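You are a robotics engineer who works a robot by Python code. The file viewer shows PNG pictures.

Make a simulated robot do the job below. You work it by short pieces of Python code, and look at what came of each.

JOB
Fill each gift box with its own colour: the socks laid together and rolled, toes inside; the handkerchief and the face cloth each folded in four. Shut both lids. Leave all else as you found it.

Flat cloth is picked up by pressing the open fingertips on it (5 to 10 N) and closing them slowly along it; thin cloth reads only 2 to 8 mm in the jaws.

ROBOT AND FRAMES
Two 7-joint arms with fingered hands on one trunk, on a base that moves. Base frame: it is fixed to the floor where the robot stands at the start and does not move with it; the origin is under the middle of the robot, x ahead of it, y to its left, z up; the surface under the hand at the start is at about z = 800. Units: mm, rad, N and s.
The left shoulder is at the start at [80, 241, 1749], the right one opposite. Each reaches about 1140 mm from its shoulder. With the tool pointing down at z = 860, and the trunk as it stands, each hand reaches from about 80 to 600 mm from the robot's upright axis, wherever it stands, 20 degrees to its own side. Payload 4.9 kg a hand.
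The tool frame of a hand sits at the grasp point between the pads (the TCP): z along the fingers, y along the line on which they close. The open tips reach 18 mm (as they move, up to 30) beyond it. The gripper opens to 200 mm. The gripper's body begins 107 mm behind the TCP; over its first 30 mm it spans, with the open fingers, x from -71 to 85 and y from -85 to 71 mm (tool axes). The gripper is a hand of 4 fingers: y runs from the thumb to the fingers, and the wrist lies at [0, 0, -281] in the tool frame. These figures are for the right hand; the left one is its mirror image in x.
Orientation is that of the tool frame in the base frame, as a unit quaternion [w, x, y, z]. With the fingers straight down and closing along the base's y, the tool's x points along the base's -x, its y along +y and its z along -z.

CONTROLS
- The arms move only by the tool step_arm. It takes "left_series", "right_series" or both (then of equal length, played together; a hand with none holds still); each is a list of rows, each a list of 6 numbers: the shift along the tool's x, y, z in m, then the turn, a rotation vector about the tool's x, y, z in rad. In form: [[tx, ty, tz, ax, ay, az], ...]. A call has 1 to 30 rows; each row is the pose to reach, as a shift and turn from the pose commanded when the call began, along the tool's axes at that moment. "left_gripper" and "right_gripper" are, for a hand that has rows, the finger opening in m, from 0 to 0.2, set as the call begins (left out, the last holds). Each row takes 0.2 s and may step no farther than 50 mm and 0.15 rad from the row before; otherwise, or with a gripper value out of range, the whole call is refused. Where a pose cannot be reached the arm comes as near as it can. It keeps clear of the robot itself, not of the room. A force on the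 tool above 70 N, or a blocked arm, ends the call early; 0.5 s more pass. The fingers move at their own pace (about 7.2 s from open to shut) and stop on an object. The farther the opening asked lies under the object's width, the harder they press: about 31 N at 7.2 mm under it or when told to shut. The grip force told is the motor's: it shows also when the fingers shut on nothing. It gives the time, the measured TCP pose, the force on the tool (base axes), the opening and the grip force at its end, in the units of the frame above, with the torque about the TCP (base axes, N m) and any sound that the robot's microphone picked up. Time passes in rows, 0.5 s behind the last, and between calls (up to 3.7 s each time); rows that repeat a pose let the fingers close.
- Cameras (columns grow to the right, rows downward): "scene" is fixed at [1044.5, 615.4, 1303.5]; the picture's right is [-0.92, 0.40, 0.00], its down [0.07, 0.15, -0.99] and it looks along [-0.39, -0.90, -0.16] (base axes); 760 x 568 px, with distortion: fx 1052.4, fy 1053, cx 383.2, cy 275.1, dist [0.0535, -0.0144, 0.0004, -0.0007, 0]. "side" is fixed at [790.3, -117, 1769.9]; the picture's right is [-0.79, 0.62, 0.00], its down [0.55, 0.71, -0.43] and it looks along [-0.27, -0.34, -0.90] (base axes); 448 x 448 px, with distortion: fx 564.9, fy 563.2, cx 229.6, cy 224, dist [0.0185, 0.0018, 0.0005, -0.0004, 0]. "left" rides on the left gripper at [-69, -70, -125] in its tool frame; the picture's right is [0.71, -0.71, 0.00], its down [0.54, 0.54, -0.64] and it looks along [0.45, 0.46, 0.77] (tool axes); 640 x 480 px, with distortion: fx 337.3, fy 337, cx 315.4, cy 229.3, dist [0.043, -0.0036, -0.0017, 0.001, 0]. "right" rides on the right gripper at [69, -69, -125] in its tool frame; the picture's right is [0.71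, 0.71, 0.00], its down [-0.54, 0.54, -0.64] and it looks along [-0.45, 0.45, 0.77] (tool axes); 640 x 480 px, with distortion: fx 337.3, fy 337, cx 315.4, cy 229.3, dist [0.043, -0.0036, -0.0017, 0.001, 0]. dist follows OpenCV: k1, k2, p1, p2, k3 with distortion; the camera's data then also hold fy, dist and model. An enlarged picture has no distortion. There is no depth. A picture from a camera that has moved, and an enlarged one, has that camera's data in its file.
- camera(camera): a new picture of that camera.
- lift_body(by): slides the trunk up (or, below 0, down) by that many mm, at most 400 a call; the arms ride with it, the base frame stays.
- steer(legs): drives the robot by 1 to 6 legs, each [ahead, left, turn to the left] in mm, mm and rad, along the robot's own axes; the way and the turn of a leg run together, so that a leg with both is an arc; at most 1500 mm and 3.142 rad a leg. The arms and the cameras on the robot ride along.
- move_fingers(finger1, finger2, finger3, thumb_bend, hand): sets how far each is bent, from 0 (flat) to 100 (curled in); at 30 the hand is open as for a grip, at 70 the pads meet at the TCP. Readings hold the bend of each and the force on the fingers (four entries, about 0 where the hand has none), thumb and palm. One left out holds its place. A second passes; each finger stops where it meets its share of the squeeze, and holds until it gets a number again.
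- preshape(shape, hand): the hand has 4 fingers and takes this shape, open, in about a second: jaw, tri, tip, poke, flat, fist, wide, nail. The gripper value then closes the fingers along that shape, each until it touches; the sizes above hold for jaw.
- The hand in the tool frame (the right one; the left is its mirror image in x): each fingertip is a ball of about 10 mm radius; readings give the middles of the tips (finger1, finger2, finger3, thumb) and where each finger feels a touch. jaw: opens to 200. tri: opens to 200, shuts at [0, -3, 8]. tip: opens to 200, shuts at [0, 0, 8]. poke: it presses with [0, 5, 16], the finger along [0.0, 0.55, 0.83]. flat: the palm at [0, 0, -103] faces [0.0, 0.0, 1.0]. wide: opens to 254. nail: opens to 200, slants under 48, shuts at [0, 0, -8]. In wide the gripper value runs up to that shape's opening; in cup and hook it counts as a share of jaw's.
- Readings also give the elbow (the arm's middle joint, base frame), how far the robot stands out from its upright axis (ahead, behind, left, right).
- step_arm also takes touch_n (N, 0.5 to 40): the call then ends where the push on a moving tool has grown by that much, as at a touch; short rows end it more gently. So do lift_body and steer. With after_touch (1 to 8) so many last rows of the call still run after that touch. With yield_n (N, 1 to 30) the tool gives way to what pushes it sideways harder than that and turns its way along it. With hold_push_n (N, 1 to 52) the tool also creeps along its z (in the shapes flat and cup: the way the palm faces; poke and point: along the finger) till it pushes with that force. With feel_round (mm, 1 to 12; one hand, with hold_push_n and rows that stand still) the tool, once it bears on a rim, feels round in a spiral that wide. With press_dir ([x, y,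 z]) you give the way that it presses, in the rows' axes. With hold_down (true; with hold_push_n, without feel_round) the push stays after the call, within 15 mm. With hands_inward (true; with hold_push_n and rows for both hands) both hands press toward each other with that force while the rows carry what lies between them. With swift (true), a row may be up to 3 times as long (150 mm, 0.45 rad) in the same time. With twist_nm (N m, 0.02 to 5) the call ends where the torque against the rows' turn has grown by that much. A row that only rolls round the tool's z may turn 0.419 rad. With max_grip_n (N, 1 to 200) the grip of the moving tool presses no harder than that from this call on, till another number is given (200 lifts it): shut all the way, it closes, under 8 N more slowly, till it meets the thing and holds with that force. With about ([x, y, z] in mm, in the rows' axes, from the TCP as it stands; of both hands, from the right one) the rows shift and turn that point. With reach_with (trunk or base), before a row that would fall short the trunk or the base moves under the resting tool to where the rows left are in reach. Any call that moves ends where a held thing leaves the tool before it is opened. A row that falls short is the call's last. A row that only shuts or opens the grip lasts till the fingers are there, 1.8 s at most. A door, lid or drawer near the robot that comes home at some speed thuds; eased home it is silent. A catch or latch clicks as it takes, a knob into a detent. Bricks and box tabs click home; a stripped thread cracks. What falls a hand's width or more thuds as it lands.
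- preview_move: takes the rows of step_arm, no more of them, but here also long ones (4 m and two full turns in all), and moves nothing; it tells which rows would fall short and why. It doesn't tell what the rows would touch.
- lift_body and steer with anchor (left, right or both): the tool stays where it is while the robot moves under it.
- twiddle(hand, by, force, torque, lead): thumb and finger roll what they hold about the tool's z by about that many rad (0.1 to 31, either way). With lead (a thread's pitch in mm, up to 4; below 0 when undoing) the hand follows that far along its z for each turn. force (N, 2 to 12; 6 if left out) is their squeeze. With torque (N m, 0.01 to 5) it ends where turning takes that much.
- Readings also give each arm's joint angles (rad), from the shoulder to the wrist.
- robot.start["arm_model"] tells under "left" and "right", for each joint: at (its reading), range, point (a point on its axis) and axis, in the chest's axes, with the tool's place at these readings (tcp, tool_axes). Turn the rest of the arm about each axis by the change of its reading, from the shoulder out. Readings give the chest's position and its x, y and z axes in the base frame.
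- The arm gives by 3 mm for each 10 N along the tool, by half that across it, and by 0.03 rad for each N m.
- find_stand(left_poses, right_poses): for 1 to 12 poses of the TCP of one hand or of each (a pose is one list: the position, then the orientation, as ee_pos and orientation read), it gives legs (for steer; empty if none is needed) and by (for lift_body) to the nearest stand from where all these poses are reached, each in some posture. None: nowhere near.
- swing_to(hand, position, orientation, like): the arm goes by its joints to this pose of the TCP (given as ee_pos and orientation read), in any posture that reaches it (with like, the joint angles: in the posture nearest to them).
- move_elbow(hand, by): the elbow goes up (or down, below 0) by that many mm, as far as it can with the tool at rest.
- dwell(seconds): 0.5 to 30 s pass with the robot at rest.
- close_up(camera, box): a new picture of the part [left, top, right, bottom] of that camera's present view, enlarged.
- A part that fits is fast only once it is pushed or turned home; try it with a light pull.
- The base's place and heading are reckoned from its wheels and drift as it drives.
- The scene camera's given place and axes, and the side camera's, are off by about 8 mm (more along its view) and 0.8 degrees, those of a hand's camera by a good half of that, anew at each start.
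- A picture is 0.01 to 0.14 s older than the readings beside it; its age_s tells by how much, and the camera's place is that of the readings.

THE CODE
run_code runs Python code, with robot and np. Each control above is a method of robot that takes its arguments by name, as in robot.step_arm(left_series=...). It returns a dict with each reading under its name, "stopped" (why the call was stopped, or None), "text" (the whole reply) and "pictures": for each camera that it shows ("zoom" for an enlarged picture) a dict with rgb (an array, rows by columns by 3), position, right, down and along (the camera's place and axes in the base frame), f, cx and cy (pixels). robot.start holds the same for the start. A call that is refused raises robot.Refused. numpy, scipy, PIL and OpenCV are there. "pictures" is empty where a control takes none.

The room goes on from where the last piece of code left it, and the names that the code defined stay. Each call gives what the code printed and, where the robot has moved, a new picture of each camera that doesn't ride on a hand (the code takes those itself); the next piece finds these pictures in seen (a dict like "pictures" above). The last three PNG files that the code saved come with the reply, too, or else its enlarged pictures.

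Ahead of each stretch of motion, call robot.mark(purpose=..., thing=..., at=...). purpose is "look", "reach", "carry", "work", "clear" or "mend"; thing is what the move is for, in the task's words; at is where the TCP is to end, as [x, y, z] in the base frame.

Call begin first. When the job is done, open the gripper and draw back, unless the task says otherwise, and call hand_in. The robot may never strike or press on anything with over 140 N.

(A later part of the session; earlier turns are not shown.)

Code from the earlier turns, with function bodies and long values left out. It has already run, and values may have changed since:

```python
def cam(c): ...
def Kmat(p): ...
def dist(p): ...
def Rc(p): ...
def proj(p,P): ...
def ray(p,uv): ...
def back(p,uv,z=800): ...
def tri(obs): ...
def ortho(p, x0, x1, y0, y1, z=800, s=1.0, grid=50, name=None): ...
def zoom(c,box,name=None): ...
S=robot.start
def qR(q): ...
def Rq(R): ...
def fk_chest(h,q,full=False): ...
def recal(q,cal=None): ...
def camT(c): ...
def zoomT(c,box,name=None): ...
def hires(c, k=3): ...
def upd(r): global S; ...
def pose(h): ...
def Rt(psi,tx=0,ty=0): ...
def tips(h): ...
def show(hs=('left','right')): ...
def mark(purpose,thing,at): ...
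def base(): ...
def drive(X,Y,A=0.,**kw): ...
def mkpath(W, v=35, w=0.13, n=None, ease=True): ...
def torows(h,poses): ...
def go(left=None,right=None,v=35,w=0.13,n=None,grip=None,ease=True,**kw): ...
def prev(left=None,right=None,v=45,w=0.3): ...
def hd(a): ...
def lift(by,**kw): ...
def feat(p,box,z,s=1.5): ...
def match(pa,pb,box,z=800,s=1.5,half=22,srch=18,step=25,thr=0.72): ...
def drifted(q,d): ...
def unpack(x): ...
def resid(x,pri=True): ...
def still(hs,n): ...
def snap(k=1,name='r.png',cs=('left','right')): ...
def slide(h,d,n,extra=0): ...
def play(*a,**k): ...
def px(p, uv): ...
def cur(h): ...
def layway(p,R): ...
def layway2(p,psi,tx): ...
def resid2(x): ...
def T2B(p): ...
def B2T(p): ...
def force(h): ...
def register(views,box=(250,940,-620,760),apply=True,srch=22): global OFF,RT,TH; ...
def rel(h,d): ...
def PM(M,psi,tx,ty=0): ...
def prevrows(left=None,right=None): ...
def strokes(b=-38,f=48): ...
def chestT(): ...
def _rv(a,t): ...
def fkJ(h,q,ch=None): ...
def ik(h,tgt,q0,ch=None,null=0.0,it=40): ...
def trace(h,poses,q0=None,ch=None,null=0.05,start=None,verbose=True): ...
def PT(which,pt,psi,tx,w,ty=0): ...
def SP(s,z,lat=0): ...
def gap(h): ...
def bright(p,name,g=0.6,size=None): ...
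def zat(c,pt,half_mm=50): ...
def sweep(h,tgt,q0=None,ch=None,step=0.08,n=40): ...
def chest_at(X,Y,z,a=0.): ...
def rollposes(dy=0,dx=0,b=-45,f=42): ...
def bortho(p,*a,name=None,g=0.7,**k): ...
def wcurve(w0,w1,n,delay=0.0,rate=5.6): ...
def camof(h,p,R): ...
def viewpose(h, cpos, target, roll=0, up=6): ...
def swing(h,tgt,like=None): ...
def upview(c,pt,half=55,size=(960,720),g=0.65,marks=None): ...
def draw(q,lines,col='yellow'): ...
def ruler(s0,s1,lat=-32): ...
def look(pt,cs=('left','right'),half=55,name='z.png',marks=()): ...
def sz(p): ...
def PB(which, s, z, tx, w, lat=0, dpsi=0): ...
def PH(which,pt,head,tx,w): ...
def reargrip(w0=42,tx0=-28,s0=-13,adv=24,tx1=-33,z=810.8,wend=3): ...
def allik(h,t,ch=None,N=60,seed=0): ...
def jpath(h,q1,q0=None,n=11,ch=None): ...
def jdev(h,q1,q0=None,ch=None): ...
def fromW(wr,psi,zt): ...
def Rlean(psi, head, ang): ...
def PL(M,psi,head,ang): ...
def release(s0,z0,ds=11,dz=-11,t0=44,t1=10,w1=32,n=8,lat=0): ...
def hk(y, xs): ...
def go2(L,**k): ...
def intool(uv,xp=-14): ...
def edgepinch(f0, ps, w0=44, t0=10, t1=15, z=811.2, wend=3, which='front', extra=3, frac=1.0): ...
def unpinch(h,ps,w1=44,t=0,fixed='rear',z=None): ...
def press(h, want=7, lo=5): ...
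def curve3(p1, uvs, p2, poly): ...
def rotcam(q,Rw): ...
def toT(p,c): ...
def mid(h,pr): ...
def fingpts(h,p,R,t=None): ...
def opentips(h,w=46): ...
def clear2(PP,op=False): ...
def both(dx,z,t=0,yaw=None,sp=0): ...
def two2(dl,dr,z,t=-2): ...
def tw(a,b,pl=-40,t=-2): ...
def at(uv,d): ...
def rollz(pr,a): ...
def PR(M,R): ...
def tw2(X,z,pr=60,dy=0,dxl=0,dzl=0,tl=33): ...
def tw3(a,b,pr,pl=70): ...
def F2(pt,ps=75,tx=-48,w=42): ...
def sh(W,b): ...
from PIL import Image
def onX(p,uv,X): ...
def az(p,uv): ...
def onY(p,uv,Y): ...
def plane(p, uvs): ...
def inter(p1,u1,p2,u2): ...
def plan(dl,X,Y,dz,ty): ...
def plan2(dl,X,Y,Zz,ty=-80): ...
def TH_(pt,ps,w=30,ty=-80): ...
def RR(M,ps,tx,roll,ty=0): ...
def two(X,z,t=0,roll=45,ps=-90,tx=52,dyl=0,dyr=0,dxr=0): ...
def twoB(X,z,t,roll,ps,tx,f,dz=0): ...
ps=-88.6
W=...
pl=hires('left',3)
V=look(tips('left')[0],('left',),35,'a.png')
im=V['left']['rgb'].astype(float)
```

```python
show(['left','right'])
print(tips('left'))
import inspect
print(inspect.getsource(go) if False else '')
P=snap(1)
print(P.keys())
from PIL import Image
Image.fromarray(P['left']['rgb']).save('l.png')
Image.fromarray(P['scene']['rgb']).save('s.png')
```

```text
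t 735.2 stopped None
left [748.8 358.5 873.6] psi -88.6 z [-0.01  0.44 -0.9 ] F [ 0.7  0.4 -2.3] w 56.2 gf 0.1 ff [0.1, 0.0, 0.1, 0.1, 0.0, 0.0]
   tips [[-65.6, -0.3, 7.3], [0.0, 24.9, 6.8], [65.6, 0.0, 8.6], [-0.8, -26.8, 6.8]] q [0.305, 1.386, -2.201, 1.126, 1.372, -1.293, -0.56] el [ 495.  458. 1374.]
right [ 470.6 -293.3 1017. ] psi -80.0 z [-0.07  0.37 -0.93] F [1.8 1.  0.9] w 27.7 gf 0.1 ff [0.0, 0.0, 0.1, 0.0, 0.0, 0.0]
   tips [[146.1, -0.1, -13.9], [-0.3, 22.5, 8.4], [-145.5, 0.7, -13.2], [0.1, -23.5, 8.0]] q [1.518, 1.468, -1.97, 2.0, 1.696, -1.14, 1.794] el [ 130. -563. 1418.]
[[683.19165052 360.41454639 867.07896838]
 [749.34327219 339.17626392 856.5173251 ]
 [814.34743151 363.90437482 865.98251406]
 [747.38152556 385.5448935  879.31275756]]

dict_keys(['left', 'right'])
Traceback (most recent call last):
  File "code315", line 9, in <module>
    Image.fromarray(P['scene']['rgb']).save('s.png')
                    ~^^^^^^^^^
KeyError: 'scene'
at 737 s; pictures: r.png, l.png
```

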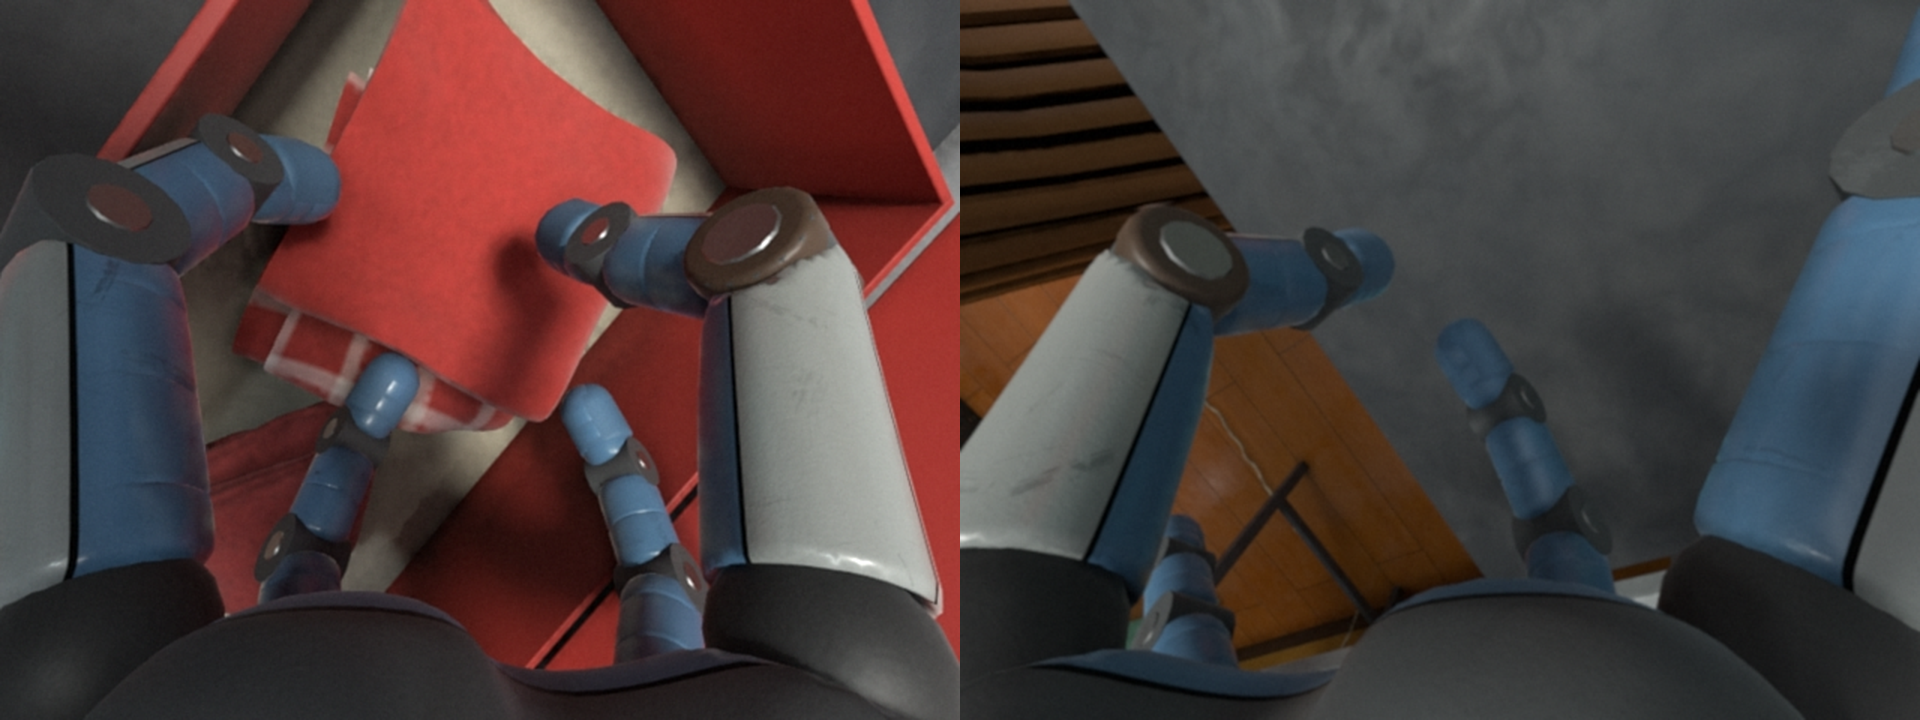

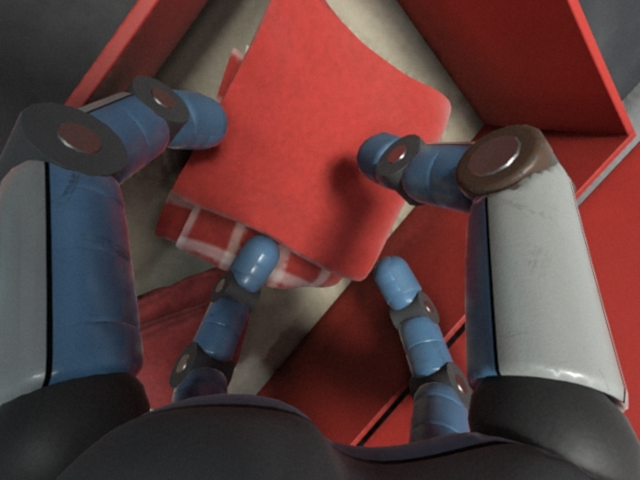

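```python
mark('clear','red face cloth',(720,385,1000))
r=go(left=[PM((749,356,885),-88.6,26),PM((748,355,935),-88.6,20),PM((722,385,1000),-90,8)],v=28,w=0.1,max_grip_n=30)
show(['left'])
P=snap(3)
```

```text
t 738.4 stopped None
left [ 720.9  382.9 1007.8] psi -89.9 z [ 0.01  0.14 -0.99] F [ 0.3  0.6 -0.9] w 63.0 gf 0.0 ff [0.0, 0.1, 0.0, 0.0, 0.1, 0.0]
   tips [[-65.6, -0.3, 7.3], [0.0, 41.4, 8.3], [65.6, 0.0, 8.6], [-0.3, -41.8, 8.4]] q [0.658, 1.599, -2.04, 1.559, 1.501, -1.206, -0.639] el [ 448.  603. 1474.]
at 738 s; pictures: scene, side, r.png
```

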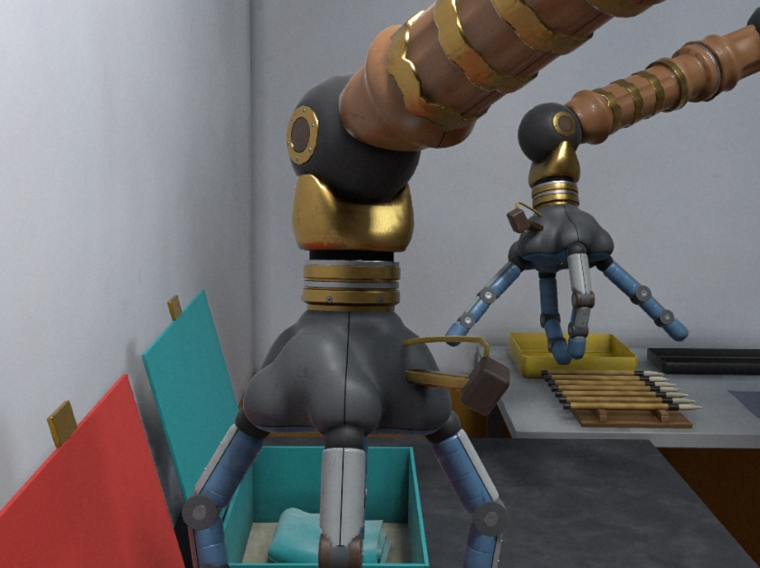

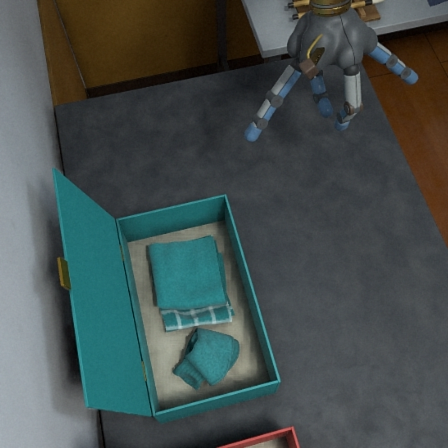

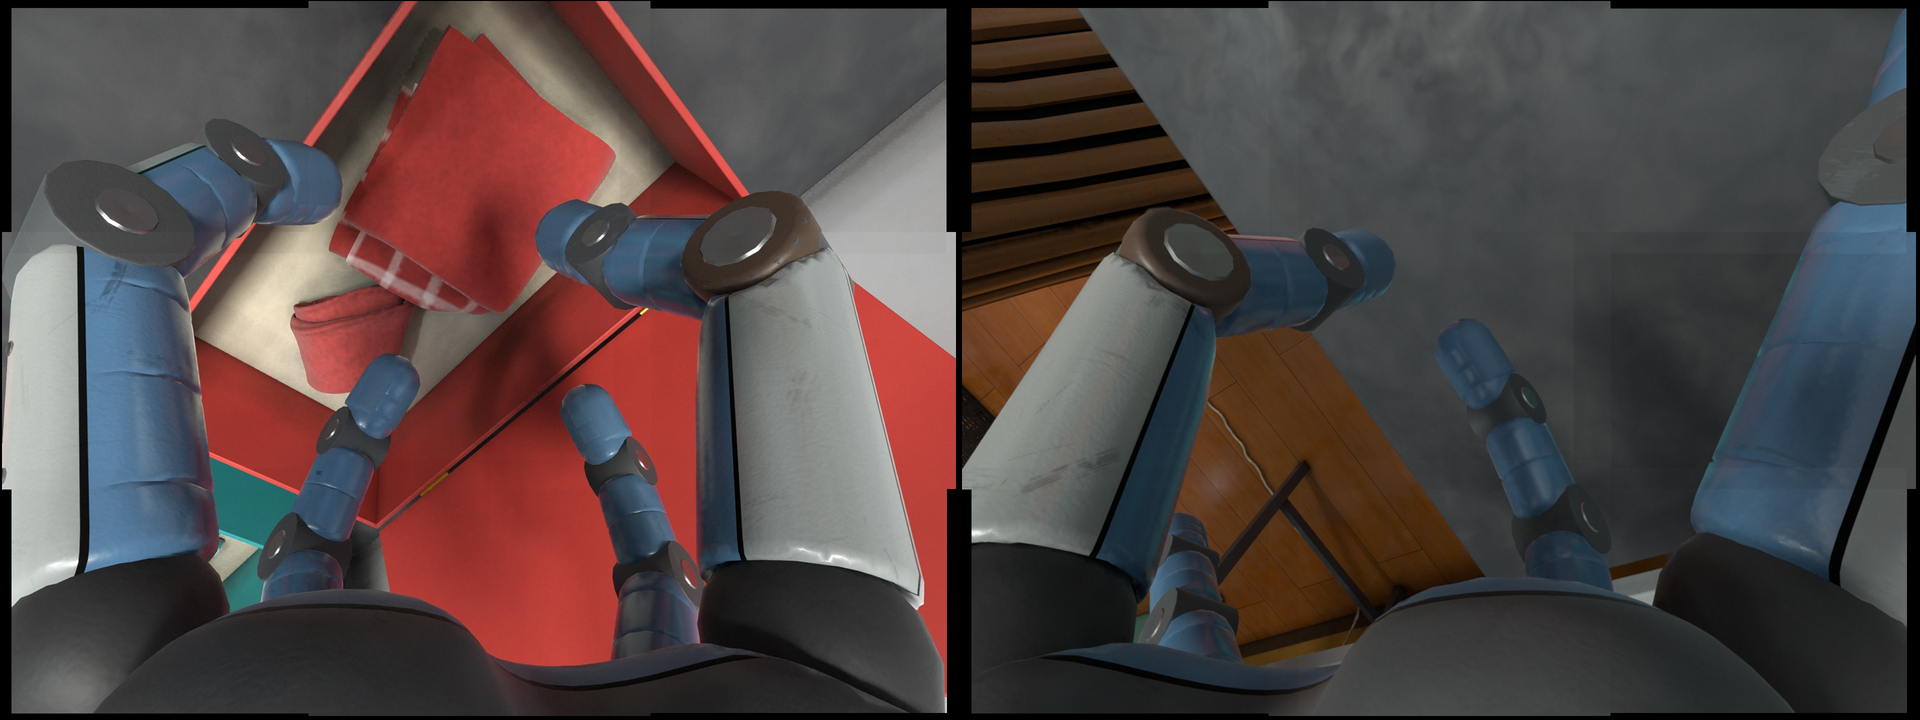

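```python
PL_out=P['left']
bortho(P['left'],620,900,140,540,z=830,s=3,grid=50,name='a.png')
z=robot.close_up(camera='left',box=[180,0,460,280])
Image.fromarray(z['pictures']['zoom']['rgb']).resize((1100,1100)).save('b.png')
z=robot.close_up(camera='side',box=[110,190,300,420])
Image.fromarray(z['pictures']['zoom']['rgb']).save('c.png')
print(z['pictures']['zoom']['rgb'].shape)
```

```text
(448, 448, 3)
at 738 s; pictures: a.png, b.png, c.png
```

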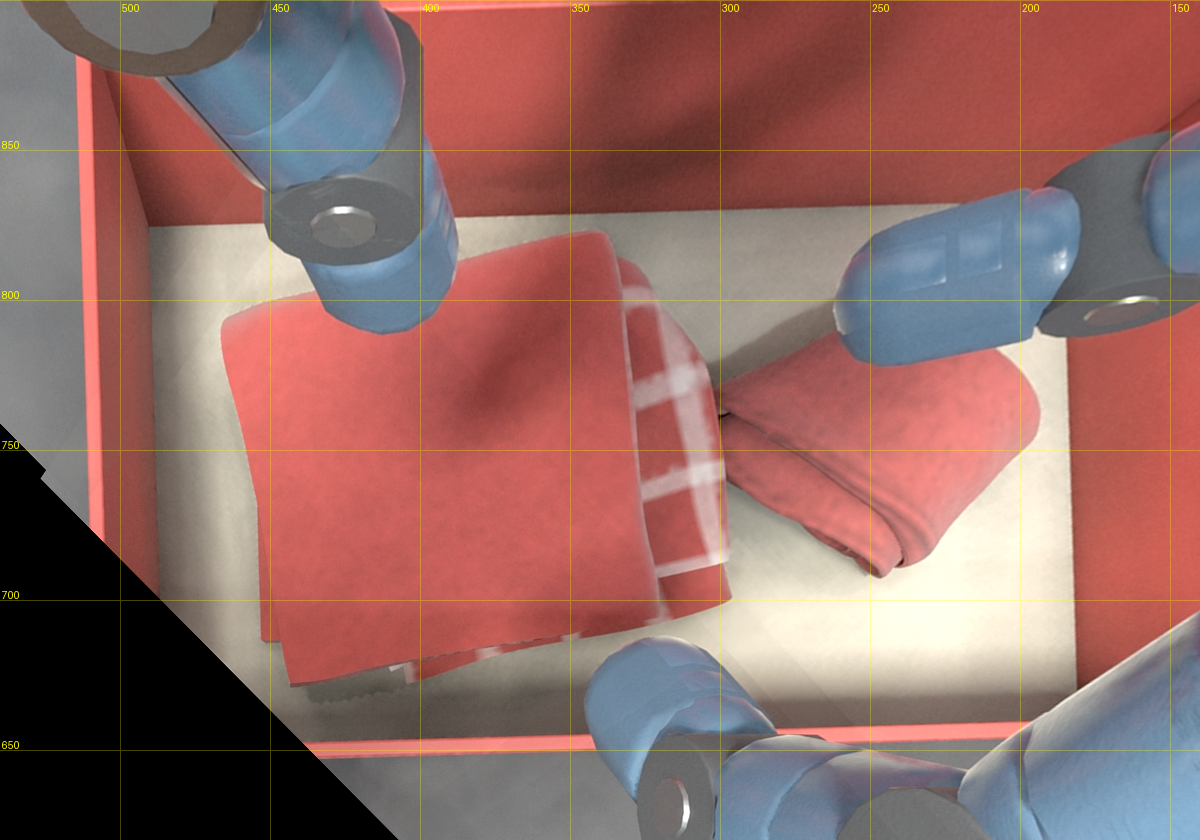

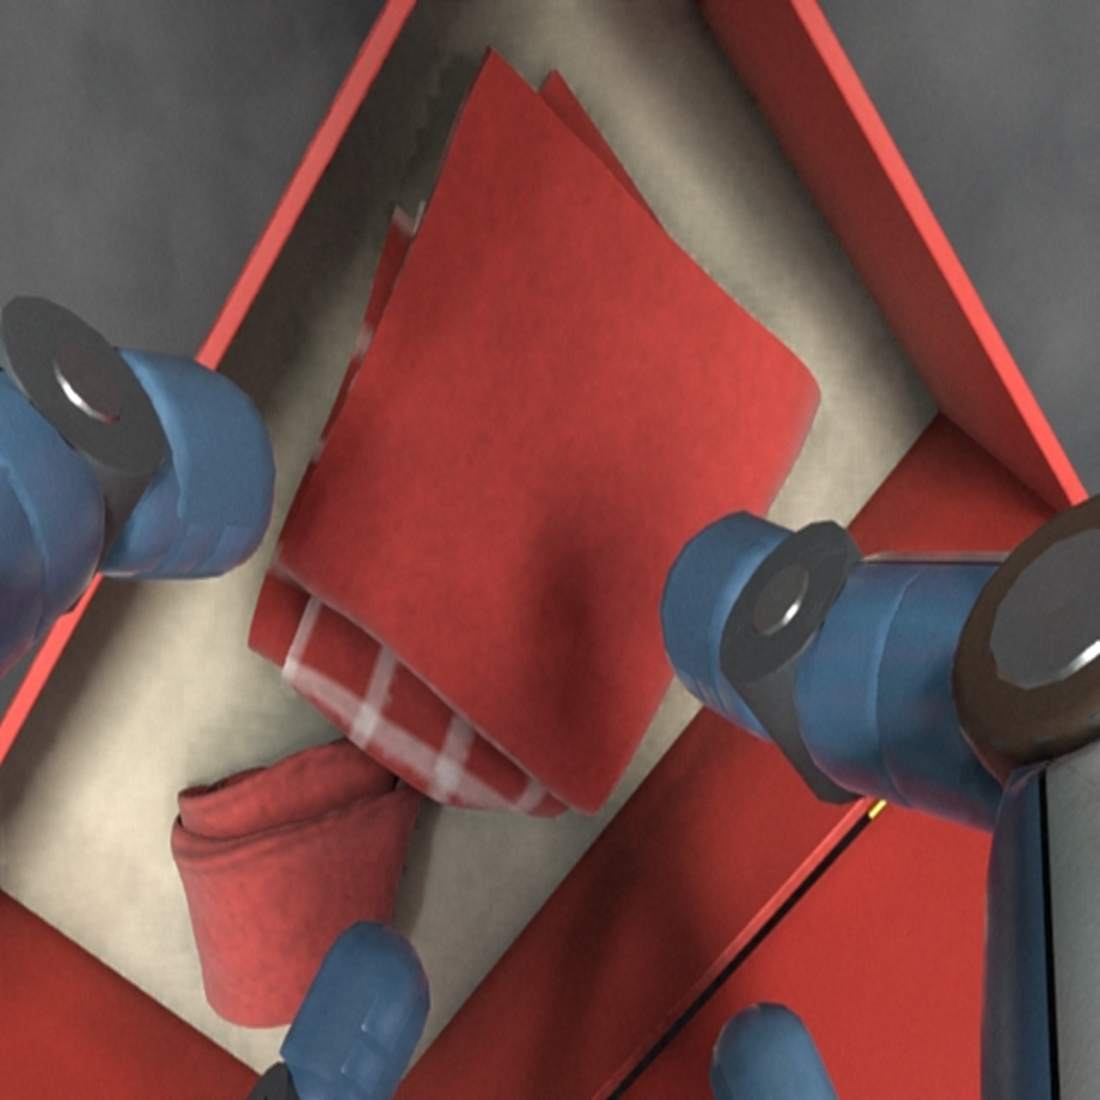

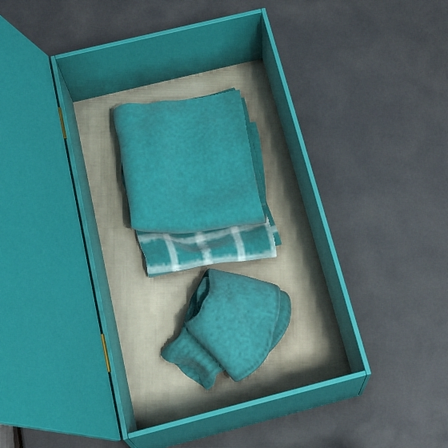

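```python
z=robot.close_up(camera='side',box=[165,315,250,400])
Image.fromarray(z['pictures']['zoom']['rgb']).resize((900,900),Image.LANCZOS).save('c.png')
```

```text
at 738 s; pictures: c.png
```

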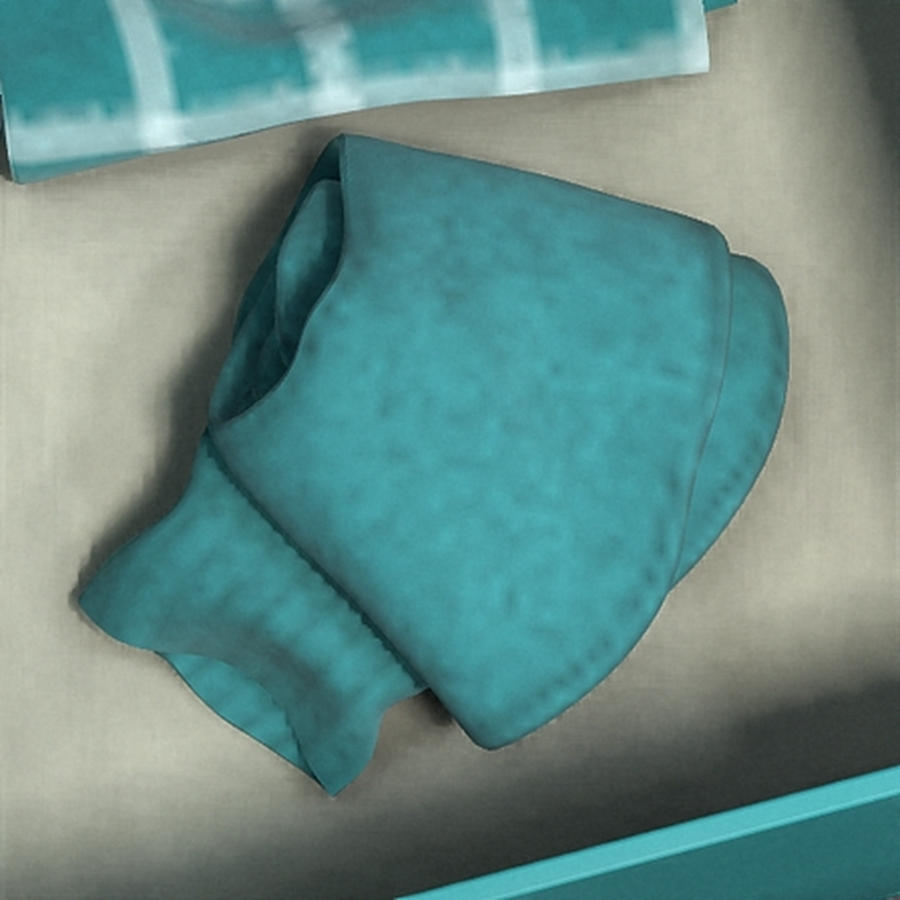

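```python
Ps=hires('side',4); Pc=hires('scene',4)
bortho(Ps,640,940,-260,120,z=820,s=3,grid=20,name='a.png')
print(Ps['rgb'].shape,Pc['rgb'].shape)
Image.fromarray(Pc['rgb'][1000:,:1200]).save('b.png')
Image.fromarray(Ps['rgb'][600:,100:1200]).save('c.png')
```

```text
(1792, 1792, 3) (2272, 3040, 3)
at 738 s; pictures: a.png, b.png, c.png
```

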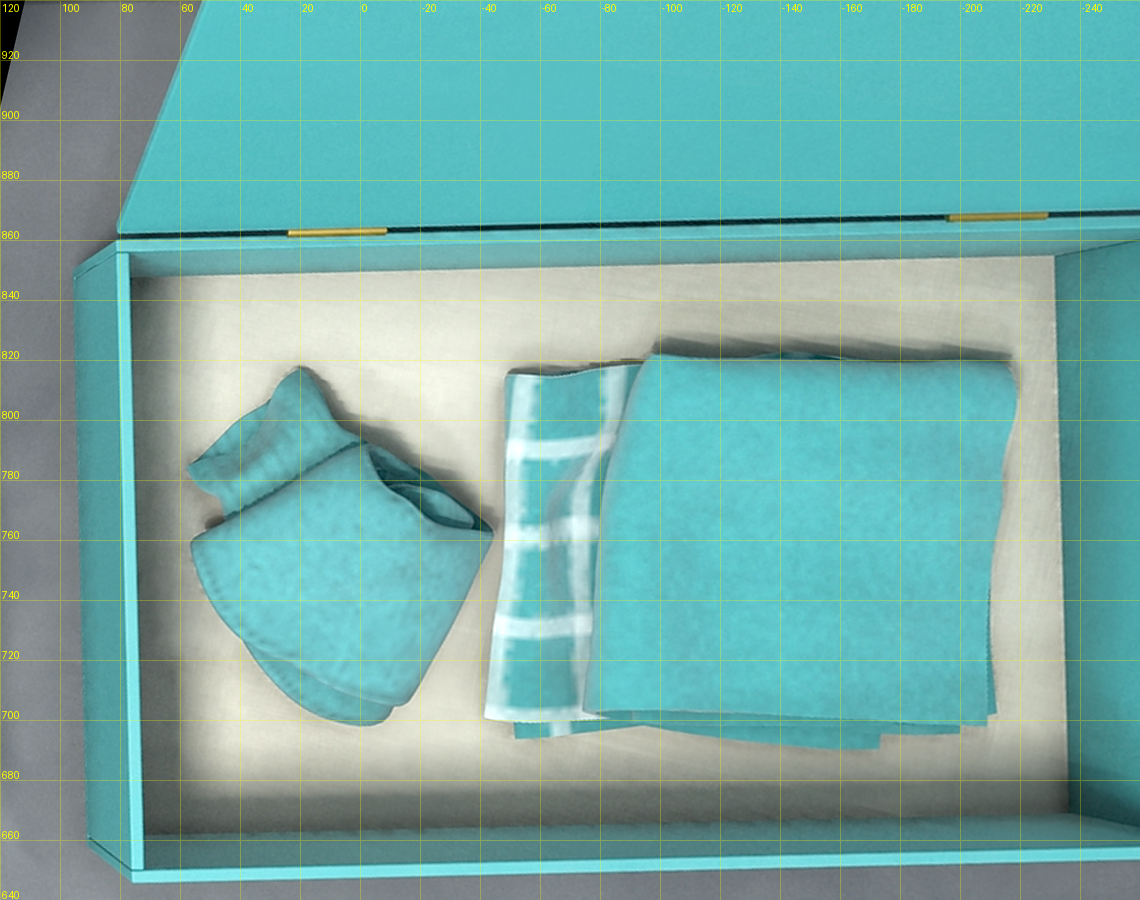

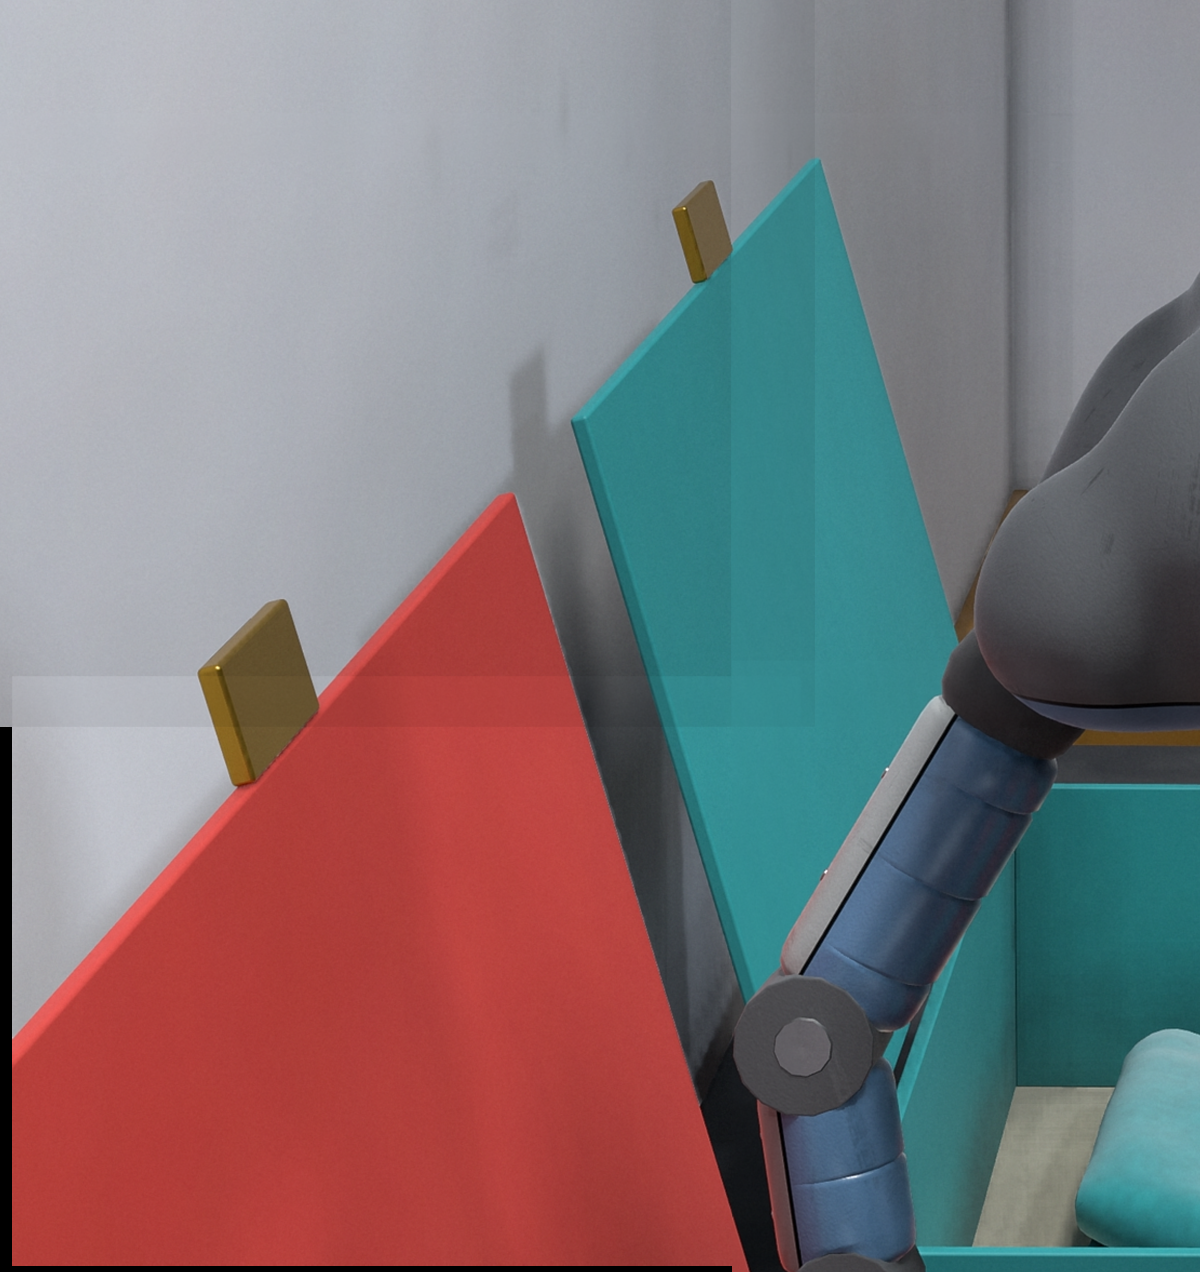

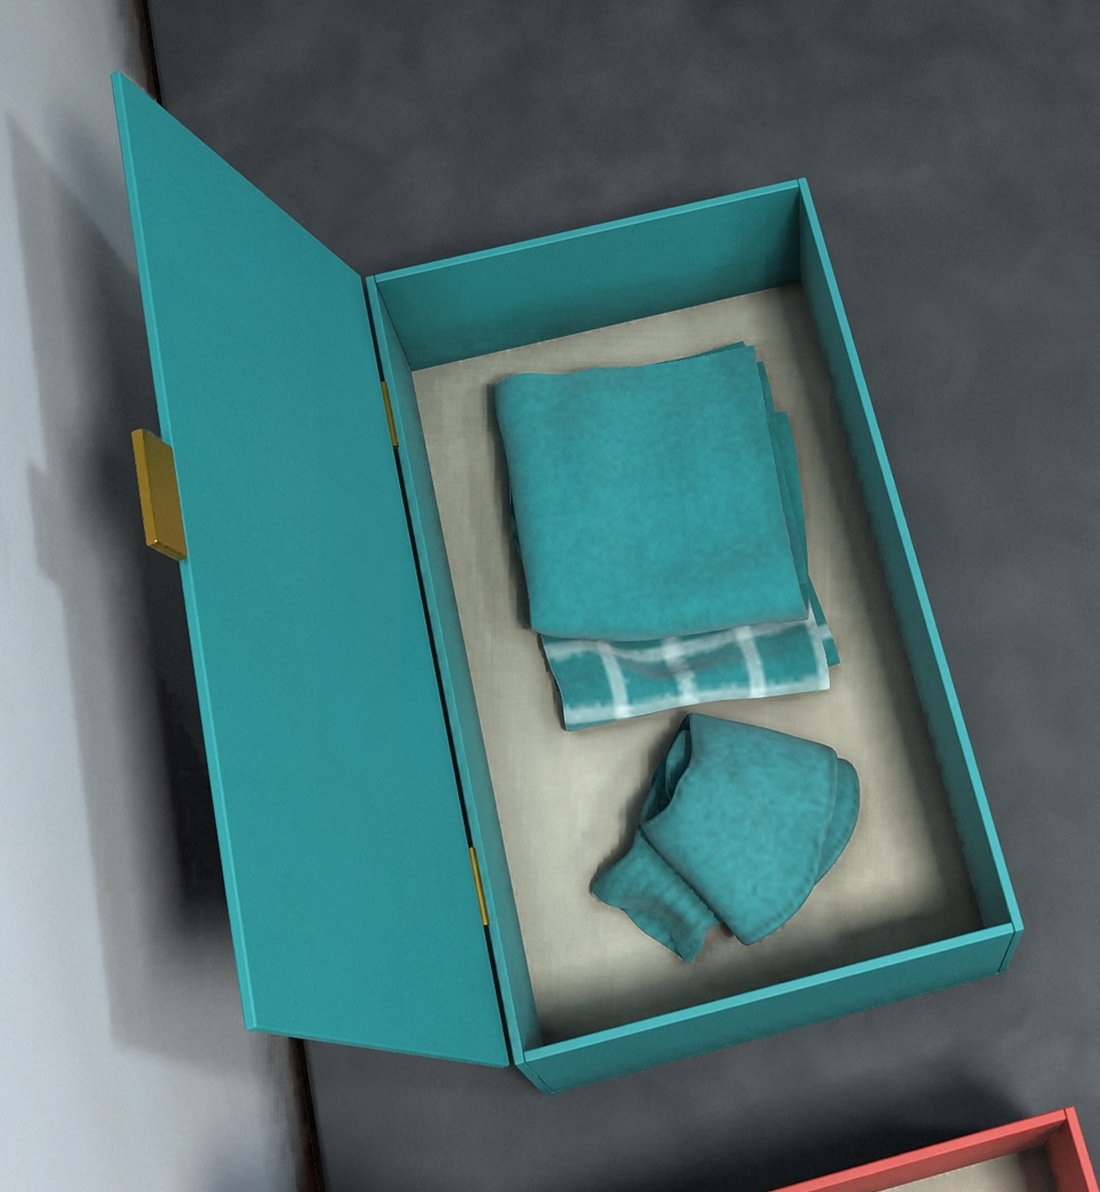

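```python
def sc(u,v): return (Pc,(u,v+1000))
def sd(u,v): return (Ps,(u+100,v+600))
for n,a,b in [('near',sc(578,422),sd(250,1027)),('far',sc(818,160),sd(116,73)),('tab near',sc(680,209),sd(151,543)),('tab far',sc(708,182),sd(137,432)),('tab base near',sc(700,282),sd(181,557))]:
    print(n,tri([a,b]))
# hinges
for n,uv in [('h1',(481,886)),('h2',(390,414)),('rim BL',(518,1060)),('rim BR',(370,279)),('rim FL',(1022,928)),('rim FR',(806,180))]:
    print(n,[np.round(back(Ps,(uv[0]+100,uv[1]+600),z),1) for z in (896,)])
print('red corner', back(Ps,(1072+100,1108+600),896))
# red lid from scene: intersect rays with z of teal's analog
for n,uv,z in [('red far corner',(507,495),1088),('red tab near',(210,670),1113),('red tab far',(279,602),1113),('red tab base near',(243,783),1088)]:
    print(n,[np.round(back(Pc,(uv[0],uv[1]+1000),zz),1) for zz in (z-3,z,z+3)])
```

```text
near (array([ 908.7,   95.4, 1095.1]), array([1.4, 1.4]))
far (array([ 913.6, -236.1, 1096. ]), array([0.7, 0.7]))
tab near (array([ 916.1,  -50.9, 1115. ]), array([0.3, 0.3]))
tab far (array([ 916.5,  -88.9, 1115.2]), array([0.2, 0.2]))
tab base near (array([ 911.6,  -51.9, 1096.4]), array([0.5, 0.5]))
h1 [array([[854.4,  25.3, 896. ]])]
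h2 [array([[ 859.7, -177.5,  896. ]])]
rim BL [array([[851.4,  91.4, 896. ]])]
rim BR [array([[ 858.9, -242.5,  896. ]])]
rim FL [array([[656.4,  87.4, 896. ]])]
rim FR [array([[ 663.6, -247.8,  896. ]])]
red corner [[655.62507337 154.26797146 896.        ]]
red far corner [array([[ 920.2,  118.7, 1085. ]]), array([[ 917.3,  130.6, 1088. ]]), array([[ 914.4,  142.4, 1091. ]])]
red tab near [array([[ 916.3,  330.5, 1110. ]]), array([[ 913.1,  340.6, 1113. ]]), array([[ 909.9,  350.7, 1116. ]])]
red tab far [array([[ 917. ,  290.7, 1110. ]]), array([[ 913.7,  301.4, 1113. ]]), array([[ 910.5,  312. , 1116. ]])]
red tab base near [array([[ 918. ,  311.1, 1085. ]]), array([[ 915.1,  320.3, 1088. ]]), array([[ 912.2,  329.5, 1091. ]])]
at 738 s; pictures: none, as the robot has not moved
```

```python
print(tri([sc(510,375),sd(40,575)]),tri([sc(541,348),sd(27,466)]))
for uv in [(140,2),(155,95),(290,1042),(312,1188)]:
    print(back(Ps,(uv[0]+100,uv[1]+600),0),back(Ps,(uv[0]+100,uv[1]+600),80))
p,R=pose('right')
fp=fingpts('right',np.zeros(3),np.eye(3))
print(type(fp)); print(np.round(np.array(fp),1) if not isinstance(fp,dict) else fp)
import dis
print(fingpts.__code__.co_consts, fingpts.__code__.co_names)
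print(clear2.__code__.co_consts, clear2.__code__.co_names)
print(base(), S.keys() if isinstance(S,dict) else S)
```

```text
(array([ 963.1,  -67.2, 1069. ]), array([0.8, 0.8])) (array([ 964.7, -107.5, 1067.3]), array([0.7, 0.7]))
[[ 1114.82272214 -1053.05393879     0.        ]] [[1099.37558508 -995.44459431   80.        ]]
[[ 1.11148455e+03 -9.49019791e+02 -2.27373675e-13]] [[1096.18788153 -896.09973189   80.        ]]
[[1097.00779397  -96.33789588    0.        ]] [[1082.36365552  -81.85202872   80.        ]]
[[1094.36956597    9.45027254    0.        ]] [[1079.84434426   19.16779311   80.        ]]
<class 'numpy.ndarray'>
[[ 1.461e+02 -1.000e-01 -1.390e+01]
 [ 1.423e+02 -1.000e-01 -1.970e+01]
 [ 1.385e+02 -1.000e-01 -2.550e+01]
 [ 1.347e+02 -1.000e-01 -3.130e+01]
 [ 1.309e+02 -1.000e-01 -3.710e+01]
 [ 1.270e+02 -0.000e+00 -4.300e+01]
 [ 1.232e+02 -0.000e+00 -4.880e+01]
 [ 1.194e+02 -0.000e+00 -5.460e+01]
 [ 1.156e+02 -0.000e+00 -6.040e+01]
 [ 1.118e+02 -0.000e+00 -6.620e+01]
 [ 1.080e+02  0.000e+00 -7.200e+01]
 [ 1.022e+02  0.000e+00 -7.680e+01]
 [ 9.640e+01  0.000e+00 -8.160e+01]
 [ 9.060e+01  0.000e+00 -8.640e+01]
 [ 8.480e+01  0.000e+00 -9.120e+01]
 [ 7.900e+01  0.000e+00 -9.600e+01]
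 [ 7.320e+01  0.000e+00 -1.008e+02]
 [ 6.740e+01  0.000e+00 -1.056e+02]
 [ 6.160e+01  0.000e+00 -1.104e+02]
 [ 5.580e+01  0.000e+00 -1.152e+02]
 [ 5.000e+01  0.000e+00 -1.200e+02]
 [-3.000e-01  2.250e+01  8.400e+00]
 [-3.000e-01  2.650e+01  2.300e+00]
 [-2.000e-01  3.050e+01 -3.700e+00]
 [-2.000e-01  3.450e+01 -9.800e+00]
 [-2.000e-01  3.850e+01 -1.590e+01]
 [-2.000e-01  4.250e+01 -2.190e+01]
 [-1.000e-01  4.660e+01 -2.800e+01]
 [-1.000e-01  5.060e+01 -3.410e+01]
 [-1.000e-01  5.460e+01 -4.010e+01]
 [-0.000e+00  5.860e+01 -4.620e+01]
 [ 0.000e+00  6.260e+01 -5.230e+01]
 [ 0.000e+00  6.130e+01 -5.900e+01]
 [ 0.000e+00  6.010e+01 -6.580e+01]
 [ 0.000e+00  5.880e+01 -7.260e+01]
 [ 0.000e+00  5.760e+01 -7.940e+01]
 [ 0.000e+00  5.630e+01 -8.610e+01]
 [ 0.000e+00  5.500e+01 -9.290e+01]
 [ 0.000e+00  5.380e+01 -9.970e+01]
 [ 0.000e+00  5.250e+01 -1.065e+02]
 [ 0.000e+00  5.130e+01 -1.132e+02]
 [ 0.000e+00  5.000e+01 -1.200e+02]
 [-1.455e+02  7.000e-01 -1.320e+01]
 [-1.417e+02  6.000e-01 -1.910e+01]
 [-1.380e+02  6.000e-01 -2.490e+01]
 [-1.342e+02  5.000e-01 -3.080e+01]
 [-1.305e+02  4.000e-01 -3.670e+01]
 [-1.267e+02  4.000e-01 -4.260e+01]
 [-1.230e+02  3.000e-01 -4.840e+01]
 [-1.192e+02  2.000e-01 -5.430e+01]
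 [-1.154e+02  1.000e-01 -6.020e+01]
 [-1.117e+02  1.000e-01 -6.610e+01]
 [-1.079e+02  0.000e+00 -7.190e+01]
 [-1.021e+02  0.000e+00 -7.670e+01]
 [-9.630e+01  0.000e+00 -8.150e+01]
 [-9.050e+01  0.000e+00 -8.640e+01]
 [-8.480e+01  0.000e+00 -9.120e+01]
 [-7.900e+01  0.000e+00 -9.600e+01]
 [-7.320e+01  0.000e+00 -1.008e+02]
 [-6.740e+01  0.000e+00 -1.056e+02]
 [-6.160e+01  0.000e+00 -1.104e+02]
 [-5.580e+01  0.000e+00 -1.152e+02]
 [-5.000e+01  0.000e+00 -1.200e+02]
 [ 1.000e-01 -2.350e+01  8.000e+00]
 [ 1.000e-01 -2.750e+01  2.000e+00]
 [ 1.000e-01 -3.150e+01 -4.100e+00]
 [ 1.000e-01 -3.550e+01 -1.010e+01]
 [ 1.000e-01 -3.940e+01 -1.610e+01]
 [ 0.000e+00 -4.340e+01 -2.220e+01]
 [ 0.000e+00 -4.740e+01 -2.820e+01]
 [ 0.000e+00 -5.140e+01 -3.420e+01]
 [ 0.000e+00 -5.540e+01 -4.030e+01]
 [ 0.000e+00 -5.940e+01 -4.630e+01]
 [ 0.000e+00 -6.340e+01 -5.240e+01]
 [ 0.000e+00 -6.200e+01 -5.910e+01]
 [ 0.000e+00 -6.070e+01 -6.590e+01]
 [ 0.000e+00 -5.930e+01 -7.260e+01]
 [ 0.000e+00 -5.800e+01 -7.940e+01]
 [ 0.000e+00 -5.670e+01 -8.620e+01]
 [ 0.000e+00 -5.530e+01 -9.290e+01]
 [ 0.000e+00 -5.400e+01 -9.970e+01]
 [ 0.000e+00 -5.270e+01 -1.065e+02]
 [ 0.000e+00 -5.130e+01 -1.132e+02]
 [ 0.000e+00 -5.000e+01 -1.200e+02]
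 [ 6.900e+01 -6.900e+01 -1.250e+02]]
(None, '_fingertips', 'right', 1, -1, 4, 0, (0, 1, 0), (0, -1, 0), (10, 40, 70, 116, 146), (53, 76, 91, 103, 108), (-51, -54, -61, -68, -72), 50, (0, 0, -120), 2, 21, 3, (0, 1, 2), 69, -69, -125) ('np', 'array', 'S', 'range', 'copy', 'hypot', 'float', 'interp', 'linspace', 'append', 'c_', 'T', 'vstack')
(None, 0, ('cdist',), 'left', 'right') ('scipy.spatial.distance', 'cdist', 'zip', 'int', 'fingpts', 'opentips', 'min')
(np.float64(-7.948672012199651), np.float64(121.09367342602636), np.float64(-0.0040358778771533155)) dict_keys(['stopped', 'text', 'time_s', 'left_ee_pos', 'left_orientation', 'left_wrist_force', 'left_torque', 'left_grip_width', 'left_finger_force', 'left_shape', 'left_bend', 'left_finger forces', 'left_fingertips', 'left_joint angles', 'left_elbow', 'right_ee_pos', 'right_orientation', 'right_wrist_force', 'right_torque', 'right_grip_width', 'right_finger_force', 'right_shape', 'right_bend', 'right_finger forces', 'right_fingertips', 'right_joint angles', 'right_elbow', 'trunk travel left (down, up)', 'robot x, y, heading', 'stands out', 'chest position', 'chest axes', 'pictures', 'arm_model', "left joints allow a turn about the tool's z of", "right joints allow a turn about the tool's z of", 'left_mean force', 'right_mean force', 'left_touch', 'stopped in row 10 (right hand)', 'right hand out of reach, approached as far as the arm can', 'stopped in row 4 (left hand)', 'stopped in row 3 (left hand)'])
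at 738 s; pictures: none, as the robot has not moved
```

```python
D=np.deg2rad
def fing2d(M,beta,d):
    y=np.array([np.sin(D(beta)),np.cos(D(beta))]); zz=np.array([np.cos(D(beta)),-np.sin(D(beta))])
    r=d/2; kr=np.interp(r,[10,40,70],[53,76,91]); kz=np.interp(r,[10,40,70],[-51,-54,-61])-8
    s=np.linspace(0,1,25)[:,None]
    f2=M+(r+(kr-r)*s)*y+kz*s*zz; th=M-(r+(kr-r)*s)*y+kz*s*zz
    idle=M+(-21.5-58*s[:6])*zz
    return f2,th,idle
def dlid(Pts,phi,L):
    u=np.array([-np.cos(D(phi)),np.sin(D(phi))]); n=np.array([np.sin(D(phi)),np.cos(D(phi))])
    a=Pts@u; b=Pts@n
    return (np.hypot(np.maximum(np.maximum(a-L,-a),0),np.maximum(abs(b)-3,0))-10).min()
def arcM(phi,beta,rho,off=0):
    u=np.array([-np.cos(D(phi)),np.sin(D(phi))]); n=np.array([np.sin(D(phi)),np.cos(D(phi))])
    return rho*u+off*n
# hinge-relative coords. insertion pose
beta0=56;d0=62
y0=np.array([np.sin(D(beta0)),np.cos(D(beta0))])
F2=np.array([934.5-857.5,1106-898]); M0=F2-d0/2*y0
print('M0',M0,np.hypot(*M0),np.rad2deg(np.arctan2(M0[1],-M0[0])))
f2,th,idle=fing2d(M0,beta0,d0)
print('start clear',dlid(f2,105.2,225),dlid(th,105.2,225),dlid(idle,105.2,204),'knuckle X',f2[-1]+[857.5,898])
phi0=np.rad2deg(np.arctan2(M0[1],-M0[0])); rho0=np.hypot(*M0)
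phis=[phi0,100,95,90,85,80,70,60,50,40,30,20,10,5,0]
def sched(phi):
    beta=np.interp(phi,[0,20,45,70,85,110],[22,28,41,53,56,56])
    rho=np.interp(phi,[0,25,50,70,85,95,phi0],[212,213,215,213,209,204,rho0])
    return beta,rho
for phi in phis:
    beta,rho=sched(phi)
    d=max(36,62-(phi0-phi)*1.0)
    M=arcM(phi,beta,rho); f2,th,idle=fing2d(M,beta,d)
    ph=np.arange(phi-15,phi+15,0.1)
    u=np.array([-np.cos(D(phi)),np.sin(D(phi))])
    ok=[p for p in ph if dlid(f2,p,225)>0 and dlid(th,p,225)>0 and abs(p-phi)<6]
    print(round(phi,1),'beta',round(beta),'d',round(d),'lid in',np.round([min(ok),max(ok)],1) if ok else None,'slack mm',round((max(ok)-min(ok))*3.7,1) if ok else 0,'idle',round(min(dlid(idle,p,204) for p in ok),1) if ok else None,'rho f2/th',round(f2[0]@u),round(th[0]@u))
```

```text
M0 [ 51.29983525 190.66501999] 197.44574684065364 105.05922598335864
start clear 4.804240151285519 7.741156530318435 5.668666969077748 knuckle X [ 931.91964511 1177.95944531]
105.1 beta 56 d 62 lid in [102.7 106.5] slack mm 14.1 idle -0.9 rho f2/th 221 174
100 beta 56 d 57 lid in [ 97.7 101.6] slack mm 14.4 idle 3.0 rho f2/th 221 181
95 beta 56 d 52 lid in [92.9 96.6] slack mm 13.7 idle 7.2 rho f2/th 220 188
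90 beta 56 d 47 lid in [88.1 91.6] slack mm 12.9 idle 10.7 rho f2/th 220 193
85 beta 56 d 42 lid in [83.5 86.3] slack mm 10.4 idle 14.0 rho f2/th 219 199
80 beta 55 d 37 lid in [79.  80.9] slack mm 7.0 idle 16.0 rho f2/th 218 203
70 beta 53 d 36 lid in [68.9 71.1] slack mm 8.1 idle 19.6 rho f2/th 218 208
60 beta 48 d 36 lid in [58.8 61.2] slack mm 8.9 idle 21.1 rho f2/th 218 210
50 beta 43 d 36 lid in [48.7 51.2] slack mm 9.3 idle 22.3 rho f2/th 217 213
40 beta 38 d 36 lid in [38.7 41.3] slack mm 9.6 idle 21.7 rho f2/th 215 214
30 beta 33 d 36 lid in [28.7 31.3] slack mm 9.6 idle 20.8 rho f2/th 212 214
20 beta 28 d 36 lid in [18.8 21.3] slack mm 9.2 idle 20.1 rho f2/th 210 215
10 beta 25 d 36 lid in [ 8.9 11.2] slack mm 8.5 idle 19.2 rho f2/th 208 217
5 beta 24 d 36 lid in [4.  6.1] slack mm 7.8 idle 18.7 rho f2/th 206 218
0 beta 22 d 36 lid in [-0.9  1. ] slack mm 7.0 idle 18.1 rho f2/th 205 219
at 738 s; pictures: none, as the robot has not moved
```

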